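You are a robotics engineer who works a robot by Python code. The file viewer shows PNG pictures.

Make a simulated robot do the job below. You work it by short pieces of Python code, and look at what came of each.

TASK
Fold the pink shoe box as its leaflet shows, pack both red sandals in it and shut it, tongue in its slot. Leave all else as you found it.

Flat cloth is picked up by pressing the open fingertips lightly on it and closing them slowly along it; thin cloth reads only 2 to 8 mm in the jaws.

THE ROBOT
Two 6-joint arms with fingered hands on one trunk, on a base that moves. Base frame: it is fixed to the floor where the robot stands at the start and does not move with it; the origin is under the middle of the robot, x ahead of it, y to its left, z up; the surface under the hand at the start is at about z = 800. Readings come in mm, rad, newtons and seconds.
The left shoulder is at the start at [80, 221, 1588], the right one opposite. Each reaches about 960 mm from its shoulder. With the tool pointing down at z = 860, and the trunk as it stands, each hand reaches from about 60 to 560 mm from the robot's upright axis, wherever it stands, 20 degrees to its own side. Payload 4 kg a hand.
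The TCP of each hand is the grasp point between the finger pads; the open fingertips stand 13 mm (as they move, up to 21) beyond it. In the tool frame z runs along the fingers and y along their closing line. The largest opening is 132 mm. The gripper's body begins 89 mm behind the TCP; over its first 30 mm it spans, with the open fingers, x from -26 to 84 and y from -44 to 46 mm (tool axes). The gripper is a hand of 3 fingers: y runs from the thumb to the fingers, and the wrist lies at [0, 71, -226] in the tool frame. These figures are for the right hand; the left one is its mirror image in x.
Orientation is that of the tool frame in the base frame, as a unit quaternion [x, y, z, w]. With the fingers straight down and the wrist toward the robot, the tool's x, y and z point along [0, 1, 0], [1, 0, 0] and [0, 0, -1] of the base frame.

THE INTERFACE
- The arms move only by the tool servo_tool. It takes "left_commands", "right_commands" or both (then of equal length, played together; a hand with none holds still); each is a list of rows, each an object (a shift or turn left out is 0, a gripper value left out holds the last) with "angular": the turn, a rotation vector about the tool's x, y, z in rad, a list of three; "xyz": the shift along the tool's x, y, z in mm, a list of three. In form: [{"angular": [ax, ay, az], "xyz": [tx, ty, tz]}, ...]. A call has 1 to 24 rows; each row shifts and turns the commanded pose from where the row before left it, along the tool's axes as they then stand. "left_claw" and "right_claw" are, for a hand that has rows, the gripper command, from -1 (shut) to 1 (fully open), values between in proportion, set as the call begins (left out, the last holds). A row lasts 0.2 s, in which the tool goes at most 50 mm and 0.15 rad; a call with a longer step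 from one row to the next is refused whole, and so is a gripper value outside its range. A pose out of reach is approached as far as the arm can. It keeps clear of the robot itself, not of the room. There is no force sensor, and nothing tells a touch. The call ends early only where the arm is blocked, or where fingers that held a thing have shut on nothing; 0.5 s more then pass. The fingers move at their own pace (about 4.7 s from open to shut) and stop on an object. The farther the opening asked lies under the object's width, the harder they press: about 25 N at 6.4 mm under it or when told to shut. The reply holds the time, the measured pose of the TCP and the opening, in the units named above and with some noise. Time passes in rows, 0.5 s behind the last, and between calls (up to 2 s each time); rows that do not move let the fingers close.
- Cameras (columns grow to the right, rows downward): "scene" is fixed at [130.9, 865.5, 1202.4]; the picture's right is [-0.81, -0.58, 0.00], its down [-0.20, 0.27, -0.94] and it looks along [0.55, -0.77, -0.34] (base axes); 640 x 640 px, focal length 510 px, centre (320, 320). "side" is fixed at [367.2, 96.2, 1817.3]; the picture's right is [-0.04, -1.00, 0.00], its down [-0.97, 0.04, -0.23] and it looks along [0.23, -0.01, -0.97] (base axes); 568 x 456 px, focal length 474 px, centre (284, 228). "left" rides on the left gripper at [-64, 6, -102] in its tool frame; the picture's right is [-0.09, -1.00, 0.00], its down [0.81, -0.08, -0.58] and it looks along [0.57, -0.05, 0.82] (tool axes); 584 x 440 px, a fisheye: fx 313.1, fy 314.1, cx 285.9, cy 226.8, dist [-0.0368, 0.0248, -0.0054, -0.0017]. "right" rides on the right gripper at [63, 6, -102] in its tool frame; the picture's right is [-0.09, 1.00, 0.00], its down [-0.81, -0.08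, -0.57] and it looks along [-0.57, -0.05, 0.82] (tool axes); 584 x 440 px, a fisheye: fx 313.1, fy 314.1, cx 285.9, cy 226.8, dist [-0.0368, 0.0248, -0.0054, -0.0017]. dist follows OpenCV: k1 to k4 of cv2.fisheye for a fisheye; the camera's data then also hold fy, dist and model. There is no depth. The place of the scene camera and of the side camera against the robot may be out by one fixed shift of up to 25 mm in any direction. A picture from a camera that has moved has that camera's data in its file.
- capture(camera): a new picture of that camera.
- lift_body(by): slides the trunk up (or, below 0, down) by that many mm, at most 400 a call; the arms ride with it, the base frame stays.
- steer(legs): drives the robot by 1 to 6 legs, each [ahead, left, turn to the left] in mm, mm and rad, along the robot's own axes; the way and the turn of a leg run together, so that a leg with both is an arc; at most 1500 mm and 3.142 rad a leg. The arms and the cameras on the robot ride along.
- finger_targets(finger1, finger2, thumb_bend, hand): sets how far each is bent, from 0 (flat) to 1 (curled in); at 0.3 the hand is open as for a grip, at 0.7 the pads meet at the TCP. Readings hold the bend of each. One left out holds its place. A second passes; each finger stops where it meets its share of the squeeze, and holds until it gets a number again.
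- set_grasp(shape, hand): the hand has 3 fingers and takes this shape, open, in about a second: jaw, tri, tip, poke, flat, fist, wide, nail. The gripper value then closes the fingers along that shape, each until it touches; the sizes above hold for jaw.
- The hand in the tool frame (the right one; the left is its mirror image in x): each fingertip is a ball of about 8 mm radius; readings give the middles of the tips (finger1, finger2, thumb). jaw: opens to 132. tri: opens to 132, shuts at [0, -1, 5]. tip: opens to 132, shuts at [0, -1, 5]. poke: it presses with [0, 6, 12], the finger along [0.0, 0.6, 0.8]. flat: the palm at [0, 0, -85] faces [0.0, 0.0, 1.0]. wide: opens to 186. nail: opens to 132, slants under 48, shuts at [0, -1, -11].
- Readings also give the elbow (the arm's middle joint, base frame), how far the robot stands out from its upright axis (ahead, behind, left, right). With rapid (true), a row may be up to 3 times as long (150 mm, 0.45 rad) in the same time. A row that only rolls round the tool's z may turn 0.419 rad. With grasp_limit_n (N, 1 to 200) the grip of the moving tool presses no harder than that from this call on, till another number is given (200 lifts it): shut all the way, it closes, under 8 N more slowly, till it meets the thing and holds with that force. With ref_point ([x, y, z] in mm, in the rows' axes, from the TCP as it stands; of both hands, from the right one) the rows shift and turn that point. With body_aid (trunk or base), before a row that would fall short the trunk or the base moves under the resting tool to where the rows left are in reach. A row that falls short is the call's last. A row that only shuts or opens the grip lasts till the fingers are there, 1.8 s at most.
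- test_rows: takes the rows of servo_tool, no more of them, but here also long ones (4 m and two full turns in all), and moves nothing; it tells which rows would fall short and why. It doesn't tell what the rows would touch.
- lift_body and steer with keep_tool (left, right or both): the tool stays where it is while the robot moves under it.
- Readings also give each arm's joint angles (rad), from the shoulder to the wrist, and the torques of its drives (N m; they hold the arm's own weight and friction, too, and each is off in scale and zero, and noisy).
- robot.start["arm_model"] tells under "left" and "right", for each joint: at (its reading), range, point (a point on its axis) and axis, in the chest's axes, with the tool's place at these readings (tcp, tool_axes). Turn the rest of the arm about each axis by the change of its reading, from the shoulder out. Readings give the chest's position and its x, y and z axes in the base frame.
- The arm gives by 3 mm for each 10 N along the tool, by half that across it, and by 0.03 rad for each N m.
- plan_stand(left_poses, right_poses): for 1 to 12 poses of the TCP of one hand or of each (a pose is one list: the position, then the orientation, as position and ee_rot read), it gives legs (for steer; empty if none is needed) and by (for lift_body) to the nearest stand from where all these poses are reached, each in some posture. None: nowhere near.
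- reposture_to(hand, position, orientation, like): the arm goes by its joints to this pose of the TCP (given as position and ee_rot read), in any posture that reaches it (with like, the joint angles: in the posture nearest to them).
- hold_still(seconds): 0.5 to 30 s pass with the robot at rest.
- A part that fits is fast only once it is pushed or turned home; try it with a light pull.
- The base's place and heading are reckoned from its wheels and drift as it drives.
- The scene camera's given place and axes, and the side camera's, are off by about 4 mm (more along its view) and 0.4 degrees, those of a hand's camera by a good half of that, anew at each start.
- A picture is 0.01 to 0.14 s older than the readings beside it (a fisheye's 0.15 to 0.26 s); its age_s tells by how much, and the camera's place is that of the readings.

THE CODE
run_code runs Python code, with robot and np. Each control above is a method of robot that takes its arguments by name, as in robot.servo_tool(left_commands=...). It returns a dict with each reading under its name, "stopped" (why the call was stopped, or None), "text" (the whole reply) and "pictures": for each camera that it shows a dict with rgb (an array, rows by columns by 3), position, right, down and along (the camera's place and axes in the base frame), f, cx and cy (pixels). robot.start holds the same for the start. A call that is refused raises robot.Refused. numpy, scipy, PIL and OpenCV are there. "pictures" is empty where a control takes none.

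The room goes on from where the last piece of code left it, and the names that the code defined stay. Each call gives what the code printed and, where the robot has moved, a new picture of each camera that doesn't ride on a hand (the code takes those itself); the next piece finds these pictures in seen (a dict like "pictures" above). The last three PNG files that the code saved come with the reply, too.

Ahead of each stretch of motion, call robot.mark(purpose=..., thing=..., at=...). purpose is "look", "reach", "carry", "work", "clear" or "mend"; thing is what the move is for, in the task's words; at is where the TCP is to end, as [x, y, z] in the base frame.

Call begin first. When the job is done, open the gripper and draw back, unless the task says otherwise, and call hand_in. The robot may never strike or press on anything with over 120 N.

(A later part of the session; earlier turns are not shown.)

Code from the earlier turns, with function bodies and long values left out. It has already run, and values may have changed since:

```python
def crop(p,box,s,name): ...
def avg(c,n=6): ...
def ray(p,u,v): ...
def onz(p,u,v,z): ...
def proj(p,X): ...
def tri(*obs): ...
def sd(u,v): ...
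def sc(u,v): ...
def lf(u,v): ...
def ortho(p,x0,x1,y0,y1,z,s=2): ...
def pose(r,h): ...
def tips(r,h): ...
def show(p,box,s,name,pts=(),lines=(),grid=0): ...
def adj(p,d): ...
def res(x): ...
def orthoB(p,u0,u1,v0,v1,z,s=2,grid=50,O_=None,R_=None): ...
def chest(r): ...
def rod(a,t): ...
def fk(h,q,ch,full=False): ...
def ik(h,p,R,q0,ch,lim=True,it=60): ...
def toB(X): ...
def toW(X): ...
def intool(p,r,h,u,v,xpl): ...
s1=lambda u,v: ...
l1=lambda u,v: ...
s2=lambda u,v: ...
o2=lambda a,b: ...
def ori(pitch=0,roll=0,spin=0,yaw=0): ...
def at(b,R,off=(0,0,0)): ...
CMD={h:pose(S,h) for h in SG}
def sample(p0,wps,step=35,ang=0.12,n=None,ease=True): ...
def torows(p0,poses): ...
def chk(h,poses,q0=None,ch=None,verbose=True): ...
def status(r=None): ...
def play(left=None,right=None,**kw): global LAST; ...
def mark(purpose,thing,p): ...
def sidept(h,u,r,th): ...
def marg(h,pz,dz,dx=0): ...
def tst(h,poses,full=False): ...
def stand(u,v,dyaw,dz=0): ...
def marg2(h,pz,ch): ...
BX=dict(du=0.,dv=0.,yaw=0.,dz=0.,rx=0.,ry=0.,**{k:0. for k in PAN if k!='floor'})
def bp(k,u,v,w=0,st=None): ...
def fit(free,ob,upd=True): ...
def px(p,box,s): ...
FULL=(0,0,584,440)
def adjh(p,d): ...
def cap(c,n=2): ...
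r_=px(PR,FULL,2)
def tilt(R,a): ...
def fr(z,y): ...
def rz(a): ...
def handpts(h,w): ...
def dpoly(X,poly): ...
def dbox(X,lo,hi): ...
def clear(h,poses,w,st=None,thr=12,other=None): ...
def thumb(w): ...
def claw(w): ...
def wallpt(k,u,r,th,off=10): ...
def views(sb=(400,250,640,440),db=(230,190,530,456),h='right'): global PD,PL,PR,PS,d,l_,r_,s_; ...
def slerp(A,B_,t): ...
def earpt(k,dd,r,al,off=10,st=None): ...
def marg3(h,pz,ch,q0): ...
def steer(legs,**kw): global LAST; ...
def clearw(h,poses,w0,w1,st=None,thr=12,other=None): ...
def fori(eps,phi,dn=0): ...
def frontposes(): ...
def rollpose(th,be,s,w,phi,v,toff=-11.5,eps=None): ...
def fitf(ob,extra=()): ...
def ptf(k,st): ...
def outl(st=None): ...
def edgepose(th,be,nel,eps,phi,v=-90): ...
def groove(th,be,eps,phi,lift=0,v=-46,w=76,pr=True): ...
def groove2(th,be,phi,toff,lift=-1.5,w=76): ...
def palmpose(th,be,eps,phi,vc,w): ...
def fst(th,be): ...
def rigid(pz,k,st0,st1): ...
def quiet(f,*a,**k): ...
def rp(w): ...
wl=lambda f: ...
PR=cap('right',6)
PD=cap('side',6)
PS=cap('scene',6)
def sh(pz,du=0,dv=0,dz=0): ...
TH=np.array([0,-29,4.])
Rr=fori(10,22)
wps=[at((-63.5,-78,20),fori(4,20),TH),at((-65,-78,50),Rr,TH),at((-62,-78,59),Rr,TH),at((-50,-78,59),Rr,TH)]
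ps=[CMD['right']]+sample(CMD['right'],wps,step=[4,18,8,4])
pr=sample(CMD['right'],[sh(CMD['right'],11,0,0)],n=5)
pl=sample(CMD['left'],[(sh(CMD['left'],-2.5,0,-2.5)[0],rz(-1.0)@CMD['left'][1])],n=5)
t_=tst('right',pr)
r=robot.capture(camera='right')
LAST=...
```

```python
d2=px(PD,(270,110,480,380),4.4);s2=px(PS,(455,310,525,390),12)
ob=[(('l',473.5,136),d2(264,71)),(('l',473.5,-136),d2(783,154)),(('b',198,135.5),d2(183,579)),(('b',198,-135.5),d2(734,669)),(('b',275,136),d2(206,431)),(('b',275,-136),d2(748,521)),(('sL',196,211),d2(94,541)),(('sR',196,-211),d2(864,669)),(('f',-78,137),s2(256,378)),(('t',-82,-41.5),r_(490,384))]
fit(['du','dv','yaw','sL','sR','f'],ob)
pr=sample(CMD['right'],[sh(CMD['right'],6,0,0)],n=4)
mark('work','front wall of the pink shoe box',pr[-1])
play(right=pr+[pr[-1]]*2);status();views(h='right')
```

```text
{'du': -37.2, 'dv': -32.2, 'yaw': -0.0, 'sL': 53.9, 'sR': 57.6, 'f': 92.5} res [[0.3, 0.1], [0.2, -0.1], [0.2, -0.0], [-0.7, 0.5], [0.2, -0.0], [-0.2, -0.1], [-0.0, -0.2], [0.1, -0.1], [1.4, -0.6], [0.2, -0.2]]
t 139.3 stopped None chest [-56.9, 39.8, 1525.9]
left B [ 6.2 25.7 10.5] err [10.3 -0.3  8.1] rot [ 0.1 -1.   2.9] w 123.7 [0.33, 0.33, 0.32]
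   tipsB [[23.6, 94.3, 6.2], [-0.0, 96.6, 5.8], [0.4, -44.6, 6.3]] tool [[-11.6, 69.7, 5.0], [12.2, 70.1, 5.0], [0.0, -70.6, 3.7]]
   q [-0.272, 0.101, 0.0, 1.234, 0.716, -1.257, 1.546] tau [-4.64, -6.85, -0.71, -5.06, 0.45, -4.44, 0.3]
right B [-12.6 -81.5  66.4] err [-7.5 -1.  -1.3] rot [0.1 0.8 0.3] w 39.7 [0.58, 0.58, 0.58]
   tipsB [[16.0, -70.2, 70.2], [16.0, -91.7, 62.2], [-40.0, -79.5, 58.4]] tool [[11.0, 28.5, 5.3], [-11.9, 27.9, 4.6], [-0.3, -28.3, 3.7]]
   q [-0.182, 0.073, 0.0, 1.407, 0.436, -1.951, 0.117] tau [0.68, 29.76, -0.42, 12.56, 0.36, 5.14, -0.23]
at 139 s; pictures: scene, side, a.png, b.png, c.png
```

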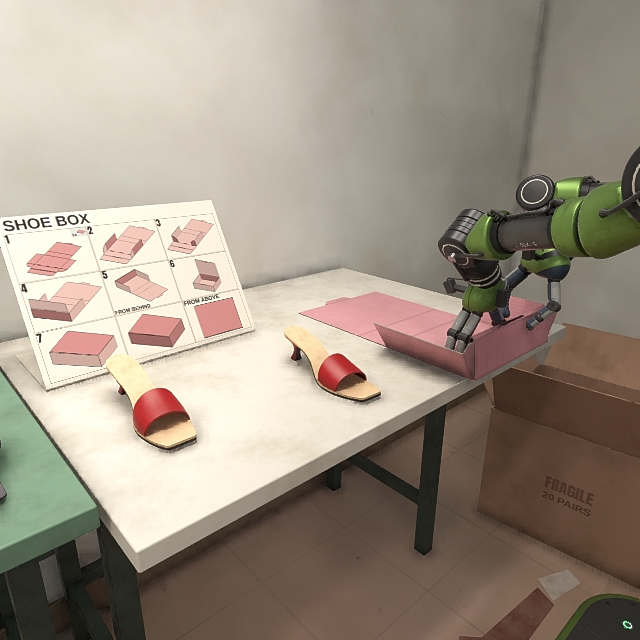

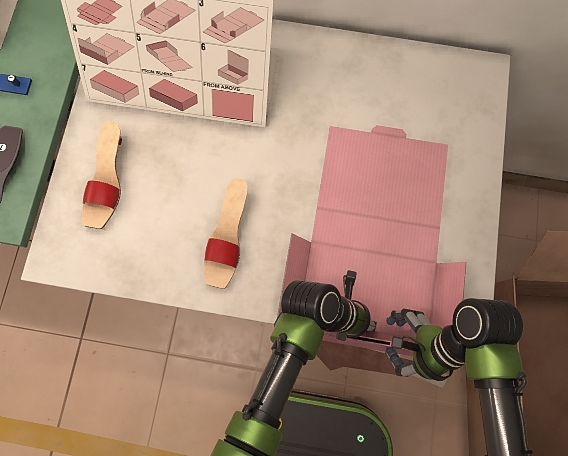

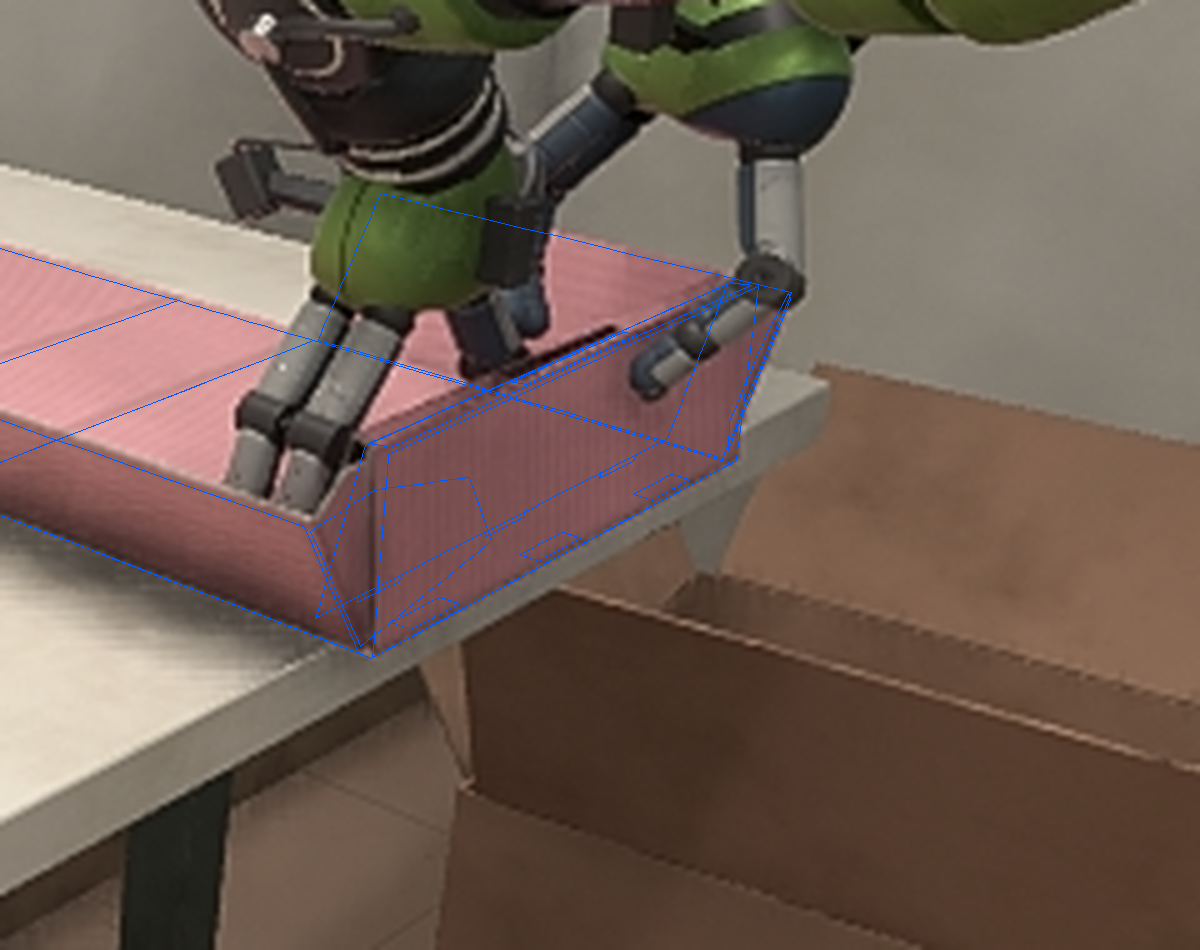

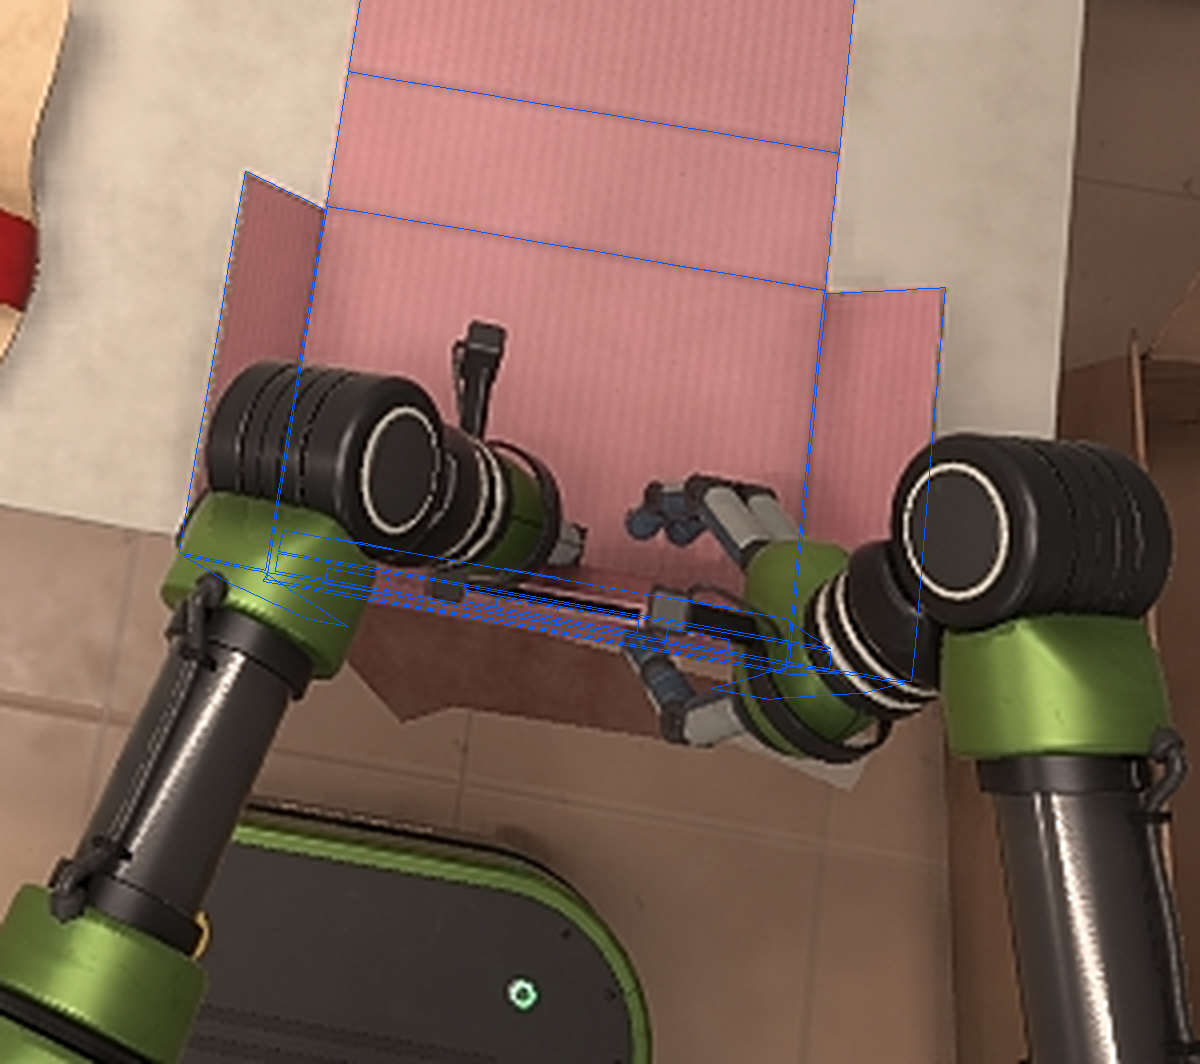

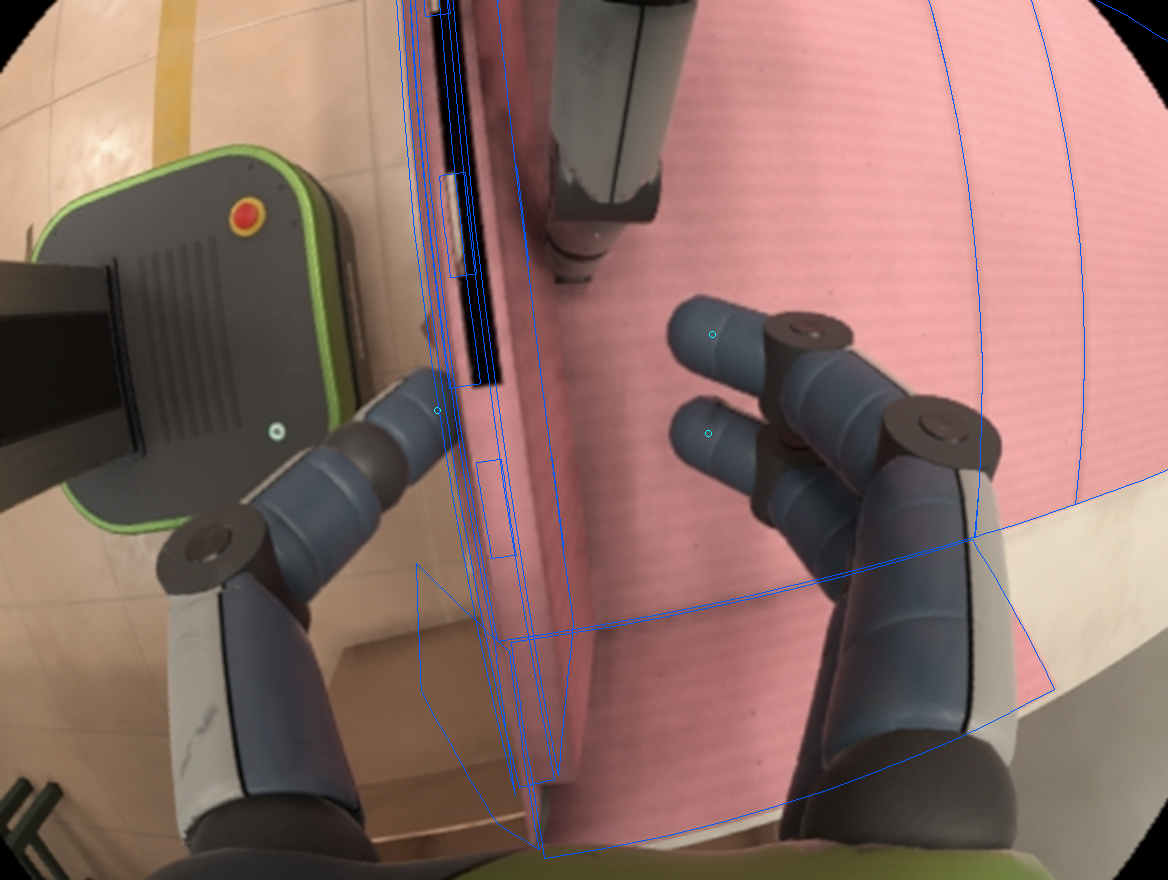

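```python
pr=sample(CMD['right'],[sh(CMD['right'],7,0,-1)],n=4)
t_=tst('right',pr);print(t_);assert 'every row' in t_
mark('work','front wall of the pink shoe box',pr[-1])
play(right=pr+[pr[-1]]);status();views(h='right');show(PS,(455,310,525,390),12,'a.png',[],[]);show(PR,FULL,2,'c.png',[],[])
```

```text
every row is in reach
t 141.0 stopped None chest [-58.6, 40.0, 1526.8]
left B [ 6.5 25.8 10.4] err [10.6 -0.3  8. ] rot [ 0.1 -1.1  3.2] w 123.2 [0.33, 0.33, 0.32]
   tipsB [[23.7, 94.4, 6.1], [-0.0, 96.7, 5.7], [1.0, -44.6, 6.2]] tool [[-11.6, 69.7, 5.0], [12.2, 70.1, 5.0], [0.0, -70.6, 3.7]]
   q [-0.272, 0.101, 0.0, 1.23, 0.716, -1.255, 1.546] tau [-4.71, -7.53, -0.39, -4.96, 0.67, -4.77, 0.35]
right B [ -7.7 -81.1  66. ] err [-9.5 -0.6 -0.7] rot [0.1 1.  0.3] w 42.3 [0.58, 0.58, 0.57]
   tipsB [[20.9, -69.9, 69.7], [20.9, -91.4, 61.8], [-37.4, -78.6, 57.5]] tool [[11.0, 28.5, 5.3], [-11.9, 27.9, 4.6], [0.1, -30.7, 4.0]]
   q [-0.18, 0.093, 0.0, 1.381, 0.436, -1.951, 0.112] tau [0.62, 31.73, -0.24, 12.56, 0.28, 6.09, -0.23]
at 141 s; pictures: scene, side, b.png, a.png, c.png
```

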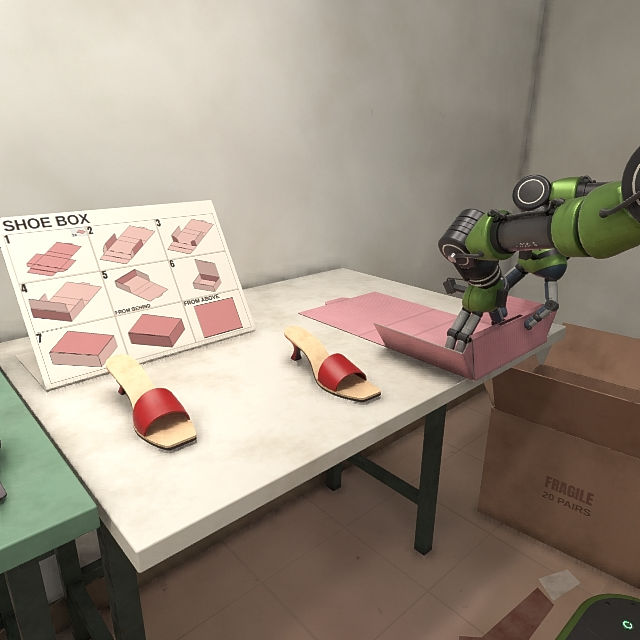

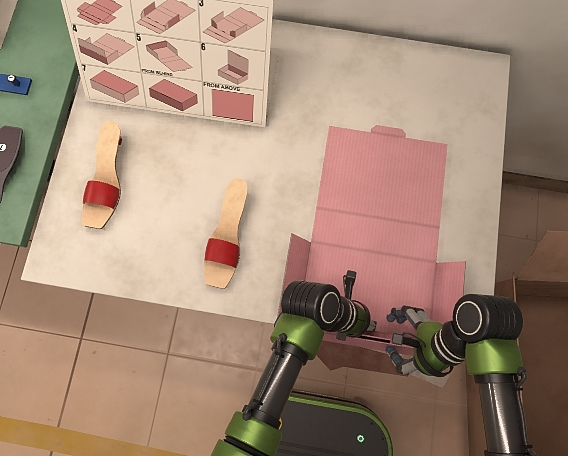

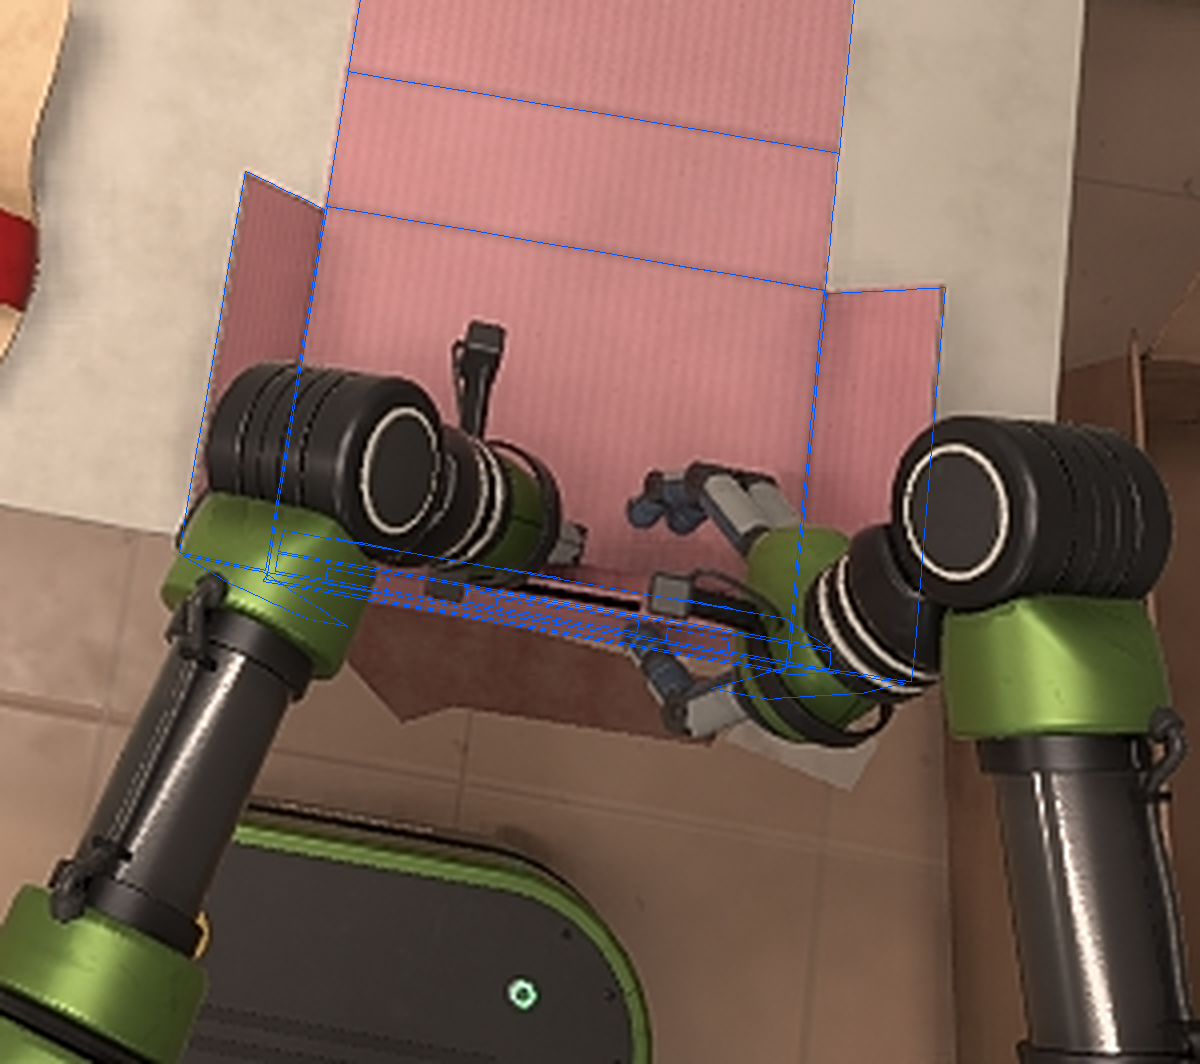

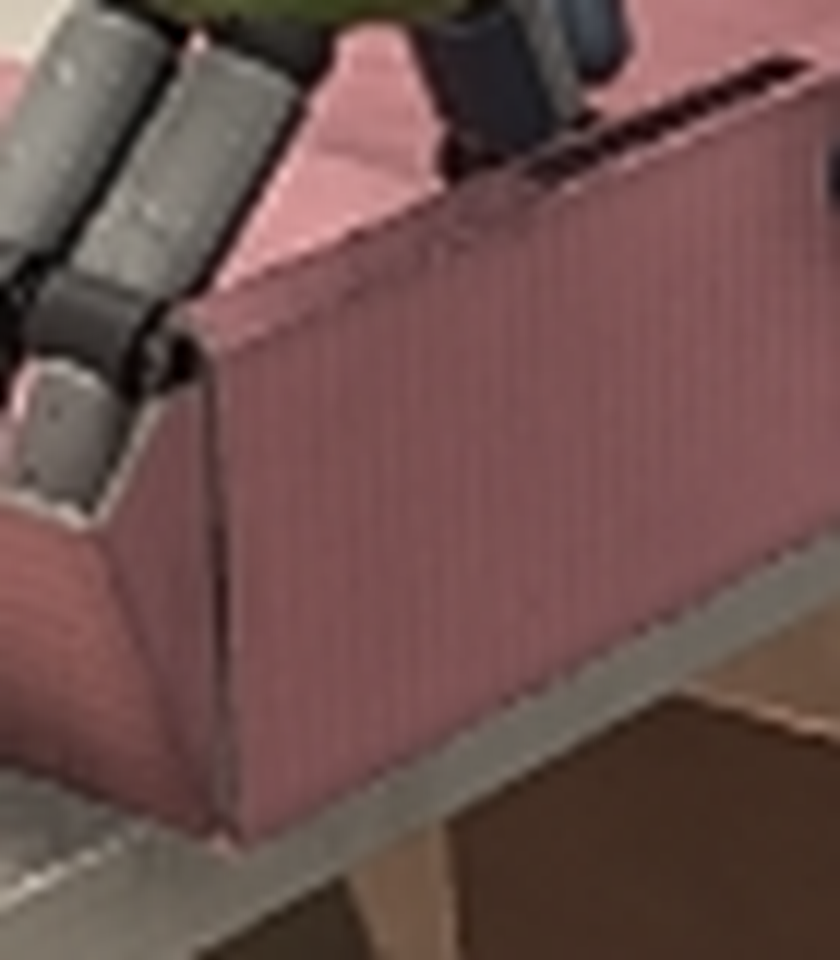

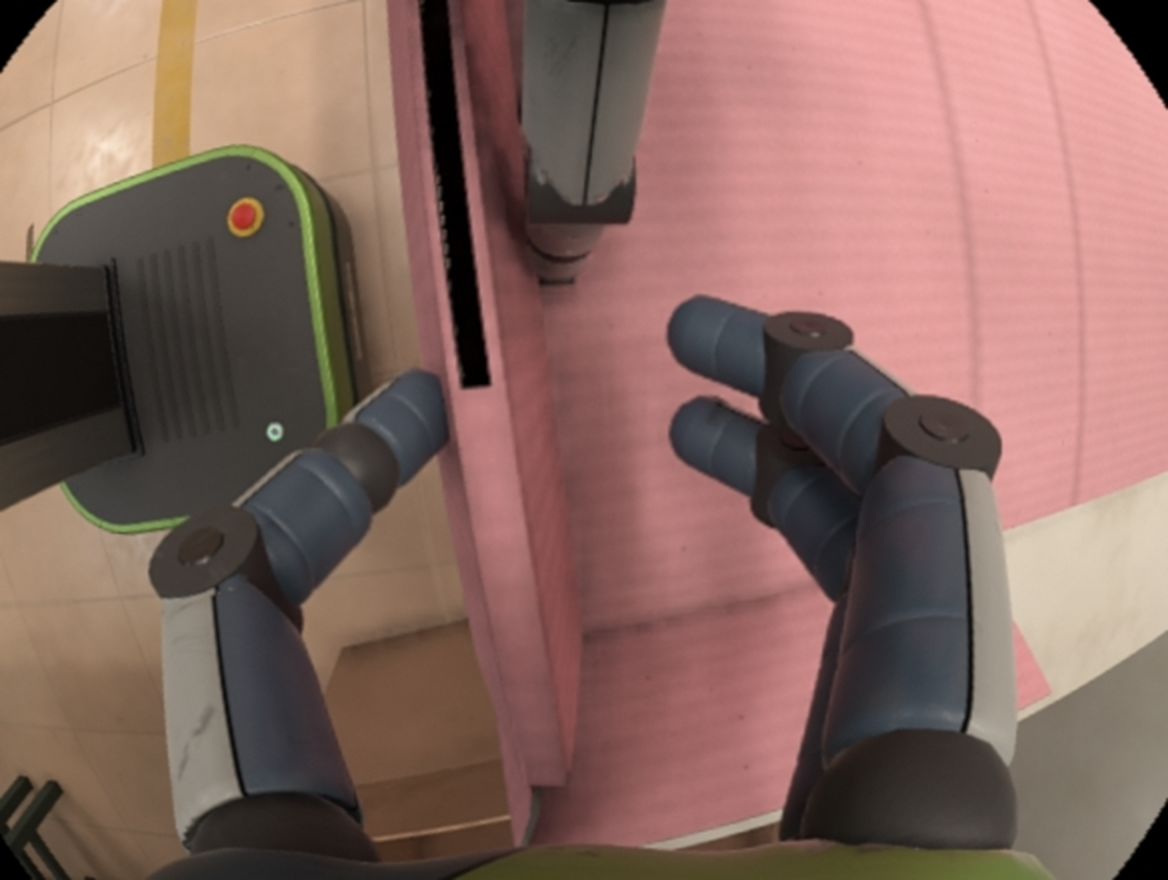

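```python
BX.update(du=-38,yaw=0,f=88,t=104,i=59)
TH=np.array([0,-29,4.])
wps=[at((-50,-79,58),fori(10,22),TH),at((-57.5,-79,52),fori(9,22),TH),at((-54.5,-79,13),fori(3,20),TH)]
pr=sample(CMD['right'],wps,step=[9,9,14])
pl=sample(CMD['left'],[(sh(CMD['left'],6.5,0,4)[0],rz(2.8)@CMD['left'][1])],n=4)
t_=tst('right',pr);print(len(pr),t_);assert 'every row' in t_
clear('right',pr[4:],40,thr=8,other=([sh(pl[-1],2,0,4)],124))
mark('work','inner flap of the pink shoe box',pr[-1])
play(left=pl,right=pr);status()
for k in range(5):
    w0=LAST['right_grip_width']
    LAST=robot.finger_targets(finger1=0.8,finger2=0.8,thumb_bend=0.72,hand='right')
    print(LAST['right_grip_width'],LAST['right_fingertips'],LAST['right_bend'])
    if (k>0 and w0-LAST['right_grip_width']<1.0) or LAST['right_grip_width']<12:break
status();views(h='right');show(PR,FULL,2,'c.png',[],[])
```

```text
8 every row is in reach
right {'table': (2.9, 3, 'f22'), 'floor': (3.8, 3, 'f22'), 'f': (2.0, 3, 'th2'), 'i': (5.8, 3, 'f22'), 'other': (7.4, 3, 'f12')}
t 143.2 stopped None chest [-54.7, 40.8, 1526.8]
left B [ 6.  25.8 10.7] err [ 3.6 -0.3  4.3] rot [ 0.3 -0.5  0.1] w 124.5 [0.33, 0.33, 0.32]
   tipsB [[23.4, 94.3, 6.5], [-0.6, 95.4, 4.9], [0.3, -46.8, 6.0]] tool [[-11.6, 69.7, 5.0], [12.4, 68.8, 6.3], [-0.3, -72.9, 4.0]]
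   q [-0.274, 0.103, 0.0, 1.234, 0.712, -1.265, 1.555] tau [0.04, 3.84, -0.06, 0.62, 0.32, -0.73, 0.18]
right B [-24.4 -80.6  17.9] err [ 1.3 -0.2 -0.4] rot [0.1 0.1 0.1] w 40.3 [0.58, 0.58, 0.58]
   tipsB [[4.1, -68.4, 18.2], [3.9, -90.2, 10.9], [-54.3, -79.7, 12.2]] tool [[11.0, 28.5, 5.3], [-11.9, 27.9, 4.6], [-0.5, -30.1, 4.2]]
   q [-0.199, 0.157, 0.0, 1.148, 0.414, -1.899, 0.079] tau [-1.3, 14.79, -0.84, 6.05, 0.65, -0.58, -0.13]
18.0 [[11.8, 10.0, 1.8], [-12.7, 13.7, 1.6], [0.4, -19.2, 6.5]] [0.7, 0.68, 0.66]
16.6 [[11.8, 10.0, 1.8], [-12.8, 12.0, 1.9], [-0.6, -19.3, 7.4]] [0.71, 0.69, 0.67]
15.9 [[12.3, 9.4, 0.8], [-11.6, 11.0, 1.6], [-0.6, -19.3, 7.4]] [0.71, 0.7, 0.67]
t 146.9 stopped None chest [-56.2, 40.7, 1526.9]
left B [ 4.5 25.7 12.1] err [ 2.  -0.4  5.7] rot [ 0.1 -0.5  0. ] w 123.4 [0.32, 0.33, 0.33]
   tipsB [[22.0, 94.1, 7.6], [-0.9, 96.5, 7.0], [-1.3, -45.3, 7.8]] tool [[-11.6, 69.7, 5.0], [11.4, 70.1, 5.4], [-0.2, -71.2, 3.9]]
   q [-0.274, 0.103, 0.0, 1.23, 0.716, -1.264, 1.553] tau [0.55, 3.34, -0.28, 1.35, -0.03, -0.62, 0.25]
right B [-27.9 -79.2  18.1] err [-2.2  1.2 -0.2] rot [0.2 0.6 0.2] w 15.9 [0.71, 0.7, 0.67]
   tipsB [[-18.7, -67.4, 22.0], [-16.6, -89.5, 13.1], [-46.9, -77.3, 10.1]] tool [[12.3, 9.4, 0.8], [-11.6, 11.0, 1.6], [-0.6, -19.3, 7.4]]
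   q [-0.199, 0.161, 0.0, 1.145, 0.414, -1.906, 0.079] tau [-0.72, 18.51, -0.38, 7.0, 0.16, 0.77, -0.06]
at 147 s; pictures: scene, side, a.png, b.png, c.png
```

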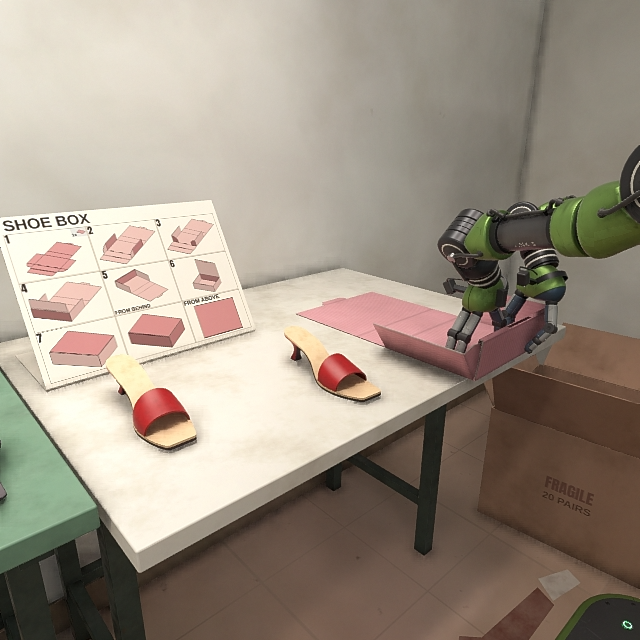

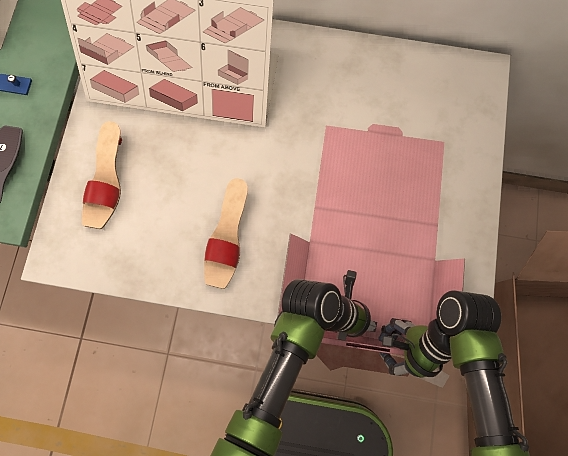

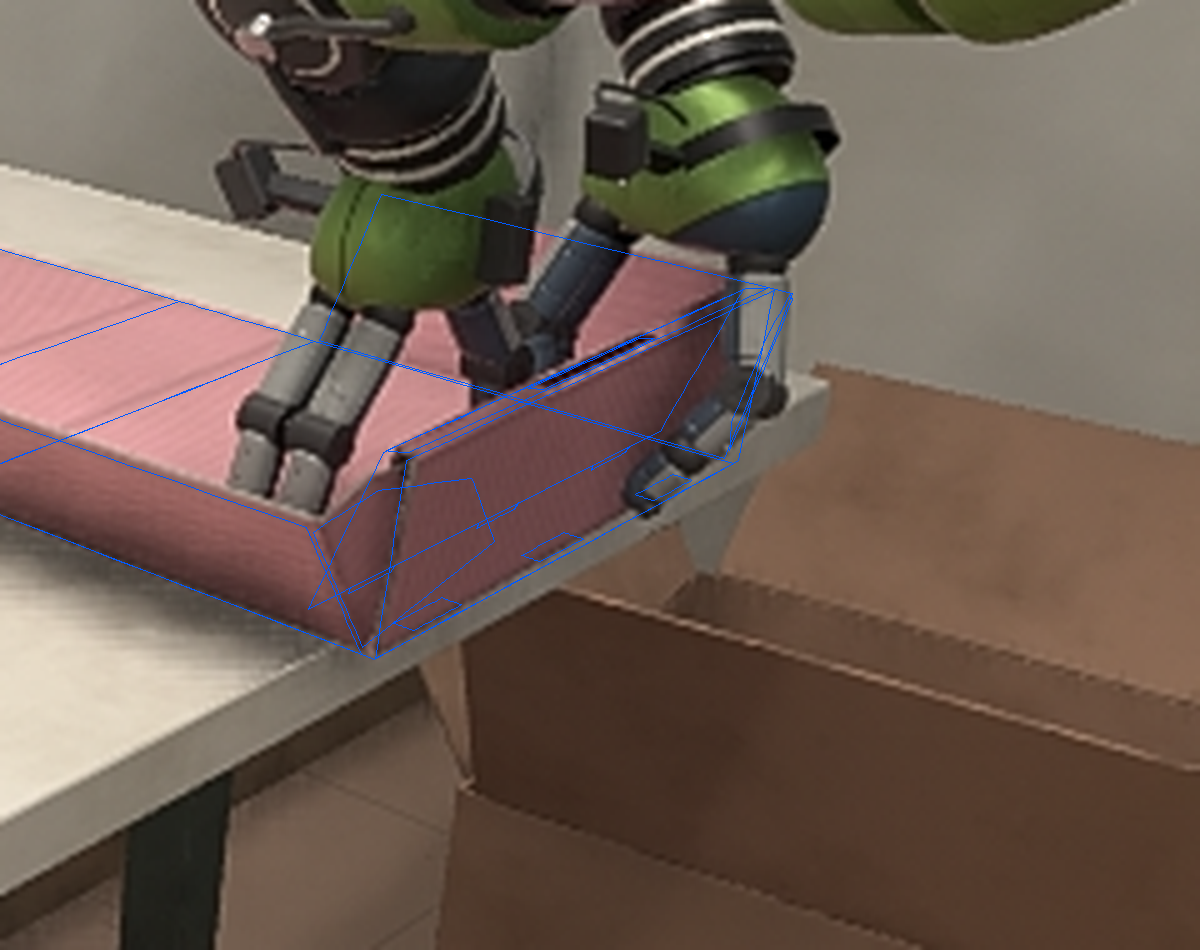

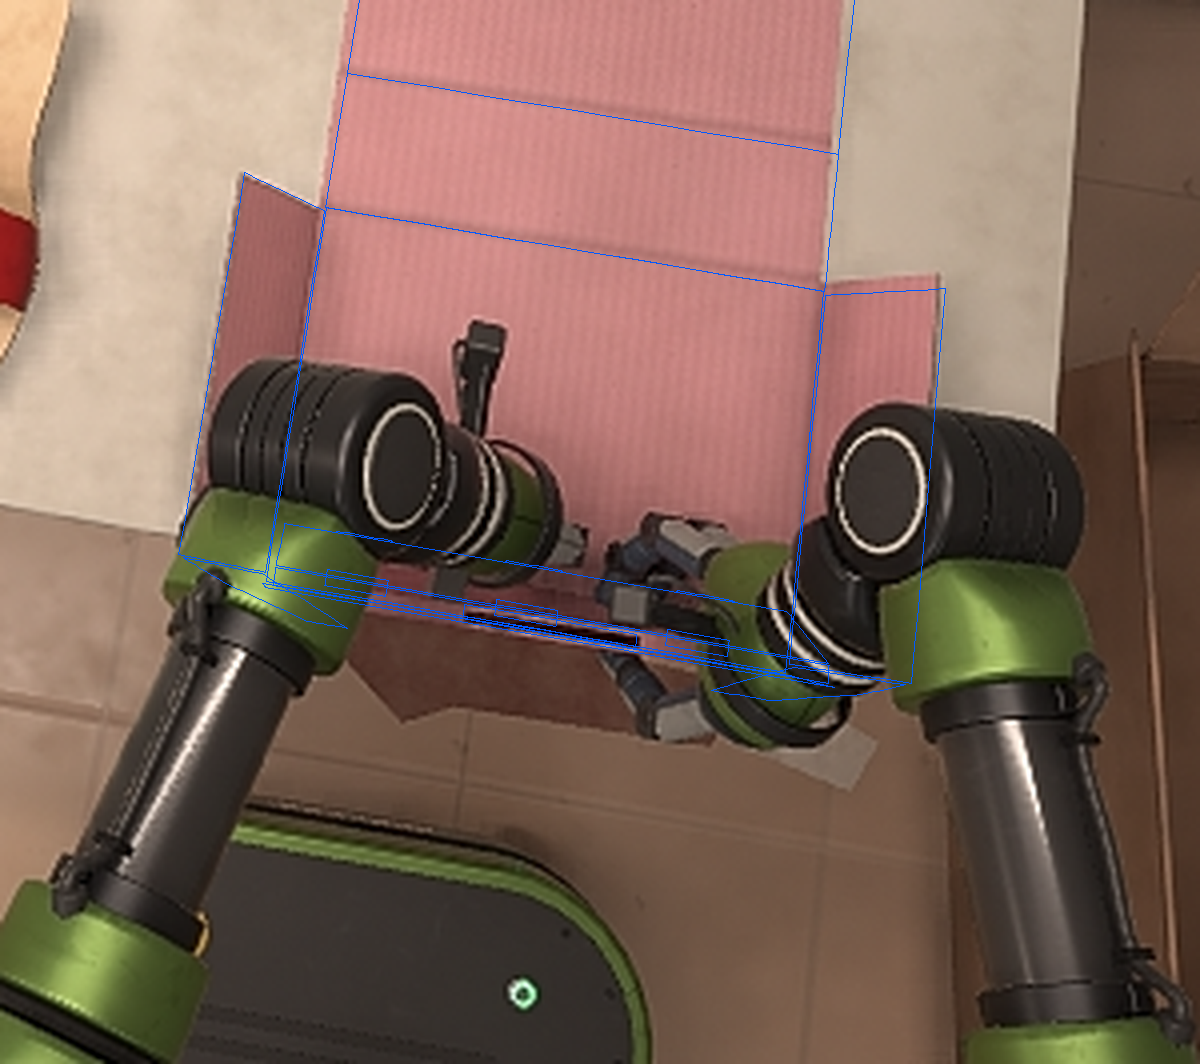

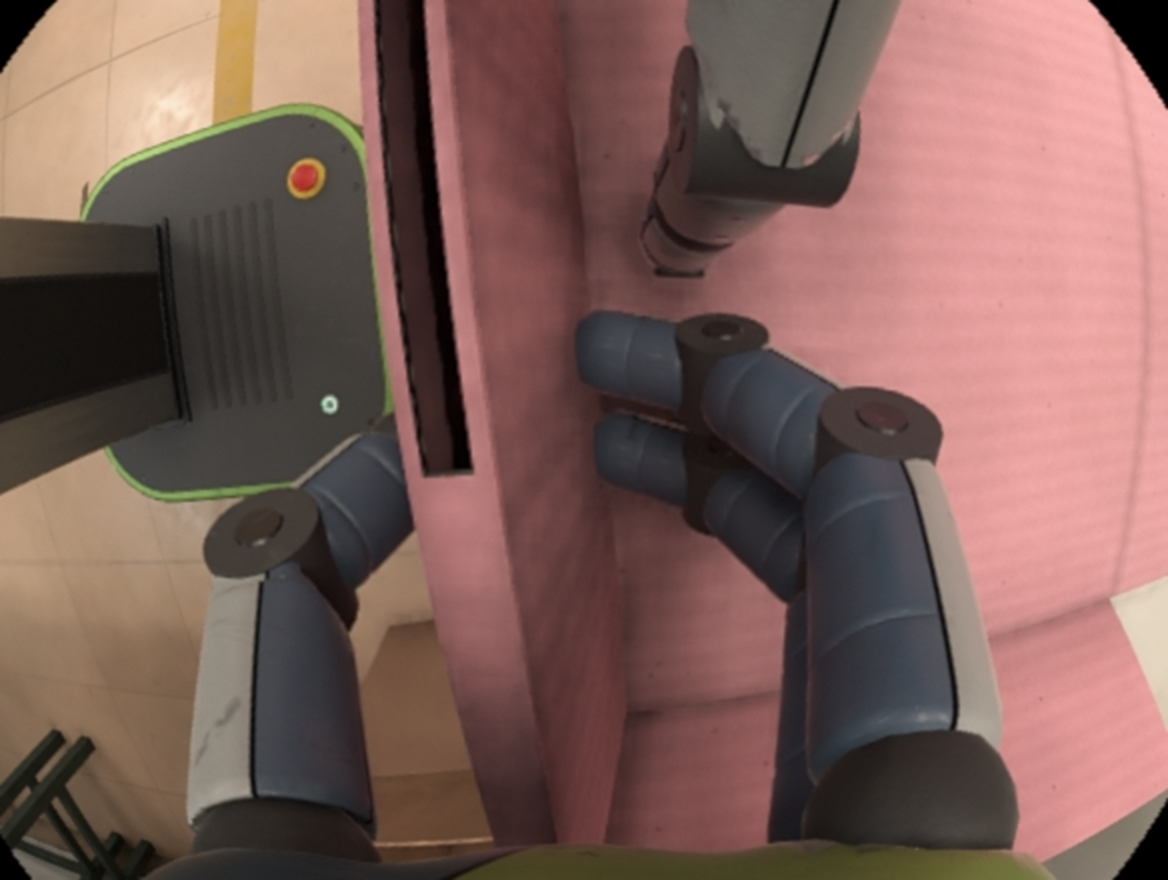

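```python
PL=cap('left',6);PR=cap('right',6)
BX.update(du=-35.5,dv=-32.5,yaw=1.0,f=87,t=98,i=75)
show(PL,FULL,2,'a.png',[],[]);show(PR,FULL,2,'b.png',tips(LAST,'right'),outl());show(PD,(270,110,480,380),4.4,'c.png',[],outl())
```

```text
at 147 s; pictures: a.png, b.png, c.png
```

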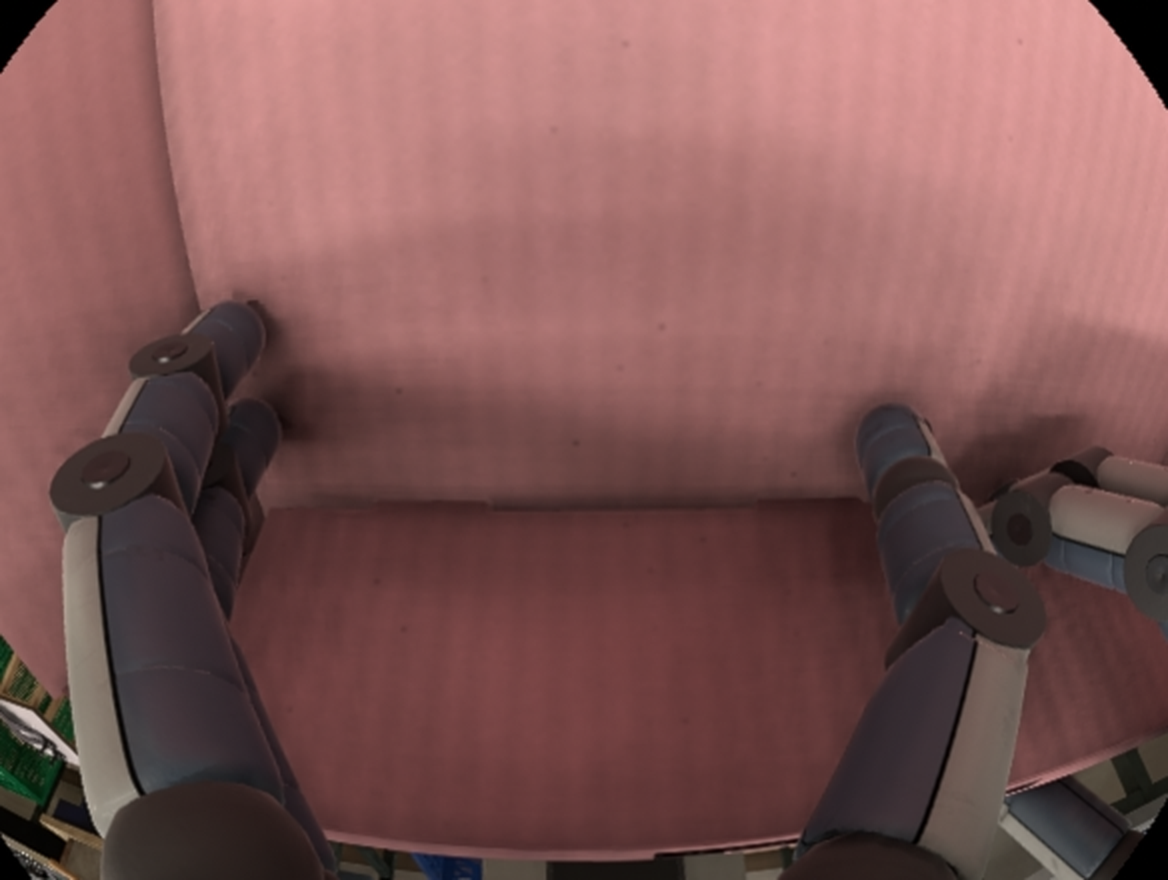

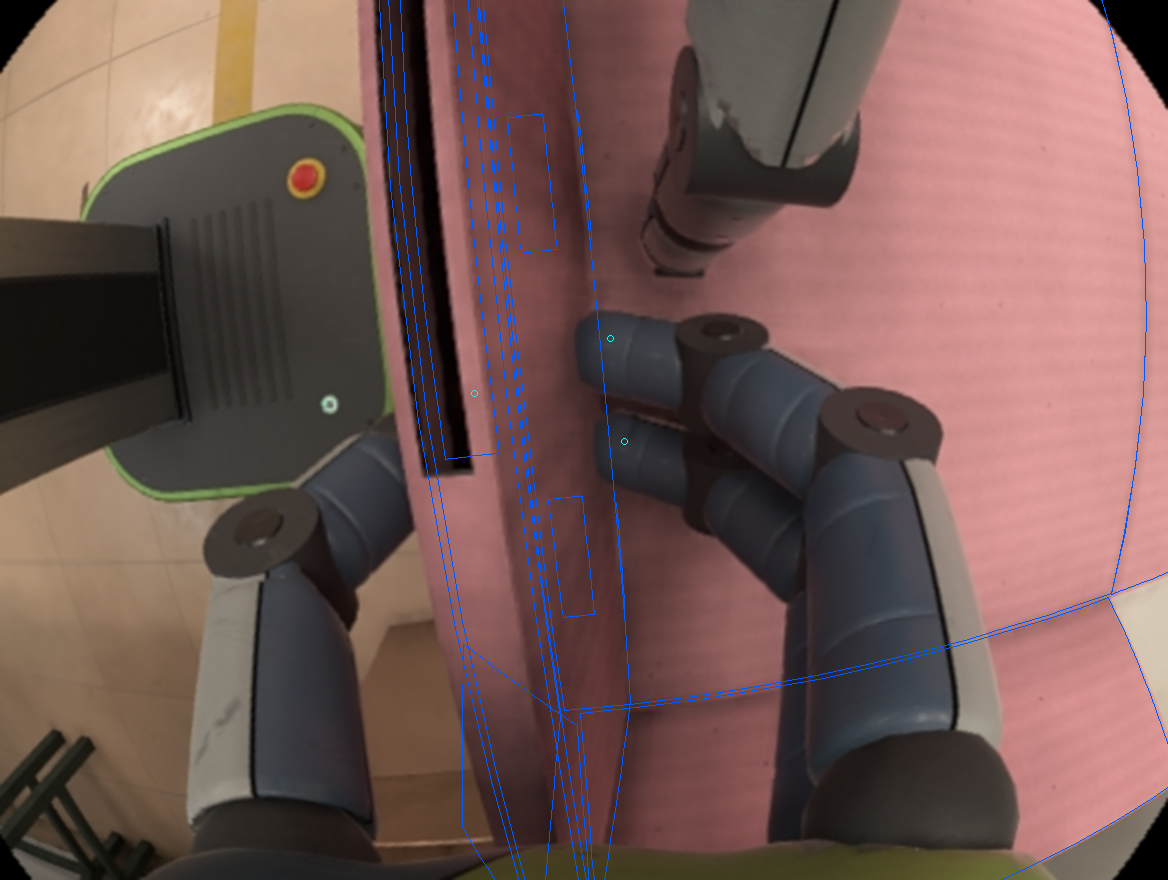

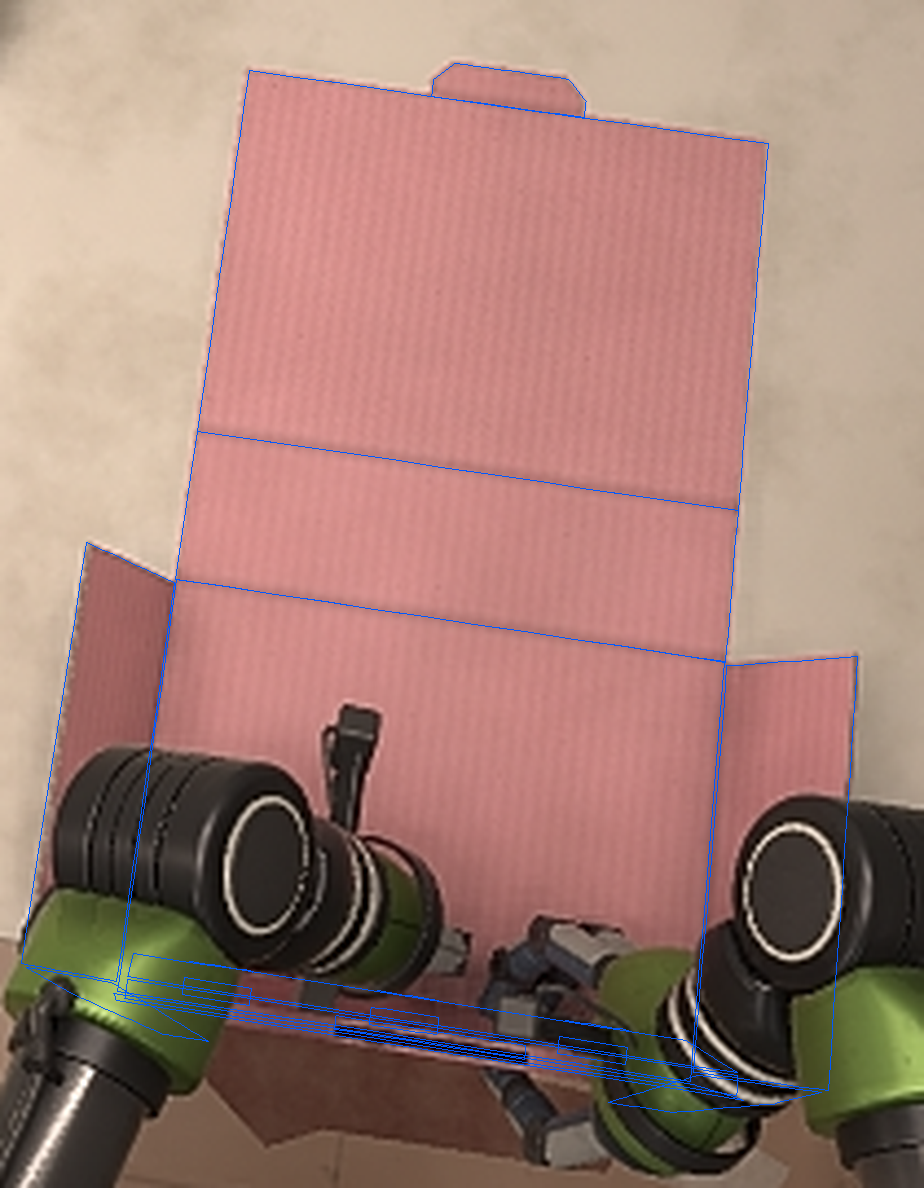

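```python
mark('work','inner flap of the pink shoe box',sh(CMD['right'],-6,0,1))
LAST=robot.finger_targets(finger1=0.95,finger2=0.95,thumb_bend=0.85,hand='right')
print(LAST['right_grip_width'],LAST['right_fingertips'],LAST['right_bend'])
pr=sample(CMD['right'],[sh(CMD['right'],-6,0,1)],n=5)
pl=sample(CMD['left'],[sh(CMD['left'],1,0,-3)],n=2)
play(left=pl,right=pr+[pr[-1]]*3)
status();views(h='right');show(PR,FULL,2,'c.png',[],[]);show(PL,FULL,2,'a.png',[],[])
```

```text
14.9 [[12.3, 9.4, 0.8], [-11.6, 11.0, 1.6], [-0.2, -18.0, 5.7]] [0.71, 0.7, 0.67]
t 150.5 stopped None chest [-56.3, 40.9, 1526.9]
left B [ 4.6 25.5 11.8] err [ 1.2 -0.6  8.4] rot [ 0.1 -0.4  0. ] w 123.5 [0.32, 0.32, 0.33]
   tipsB [[22.1, 94.0, 7.2], [-0.7, 96.3, 6.7], [-1.2, -45.5, 7.5]] tool [[-11.6, 69.7, 5.0], [11.4, 70.1, 5.4], [-0.2, -71.2, 3.9]]
   q [-0.274, 0.105, 0.0, 1.227, 0.716, -1.264, 1.553] tau [0.69, 3.42, -0.03, -0.22, -0.3, 0.5, -0.33]
right B [-30.1 -78.8  19. ] err [ 1.6  1.6 -0.3] rot [ 0.2  0.  -0.1] w 13.7 [0.71, 0.7, 0.67]
   tipsB [[-20.9, -67.0, 23.0], [-18.9, -89.1, 14.1], [-46.2, -76.8, 12.4]] tool [[12.3, 9.4, 0.8], [-11.6, 11.0, 1.6], [-0.2, -16.4, 6.1]]
   q [-0.201, 0.145, 0.0, 1.164, 0.415, -1.901, 0.082] tau [-1.27, 14.03, -0.56, 6.7, 1.06, -1.69, -0.26]
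at 151 s; pictures: scene, side, b.png, c.png, a.png
```

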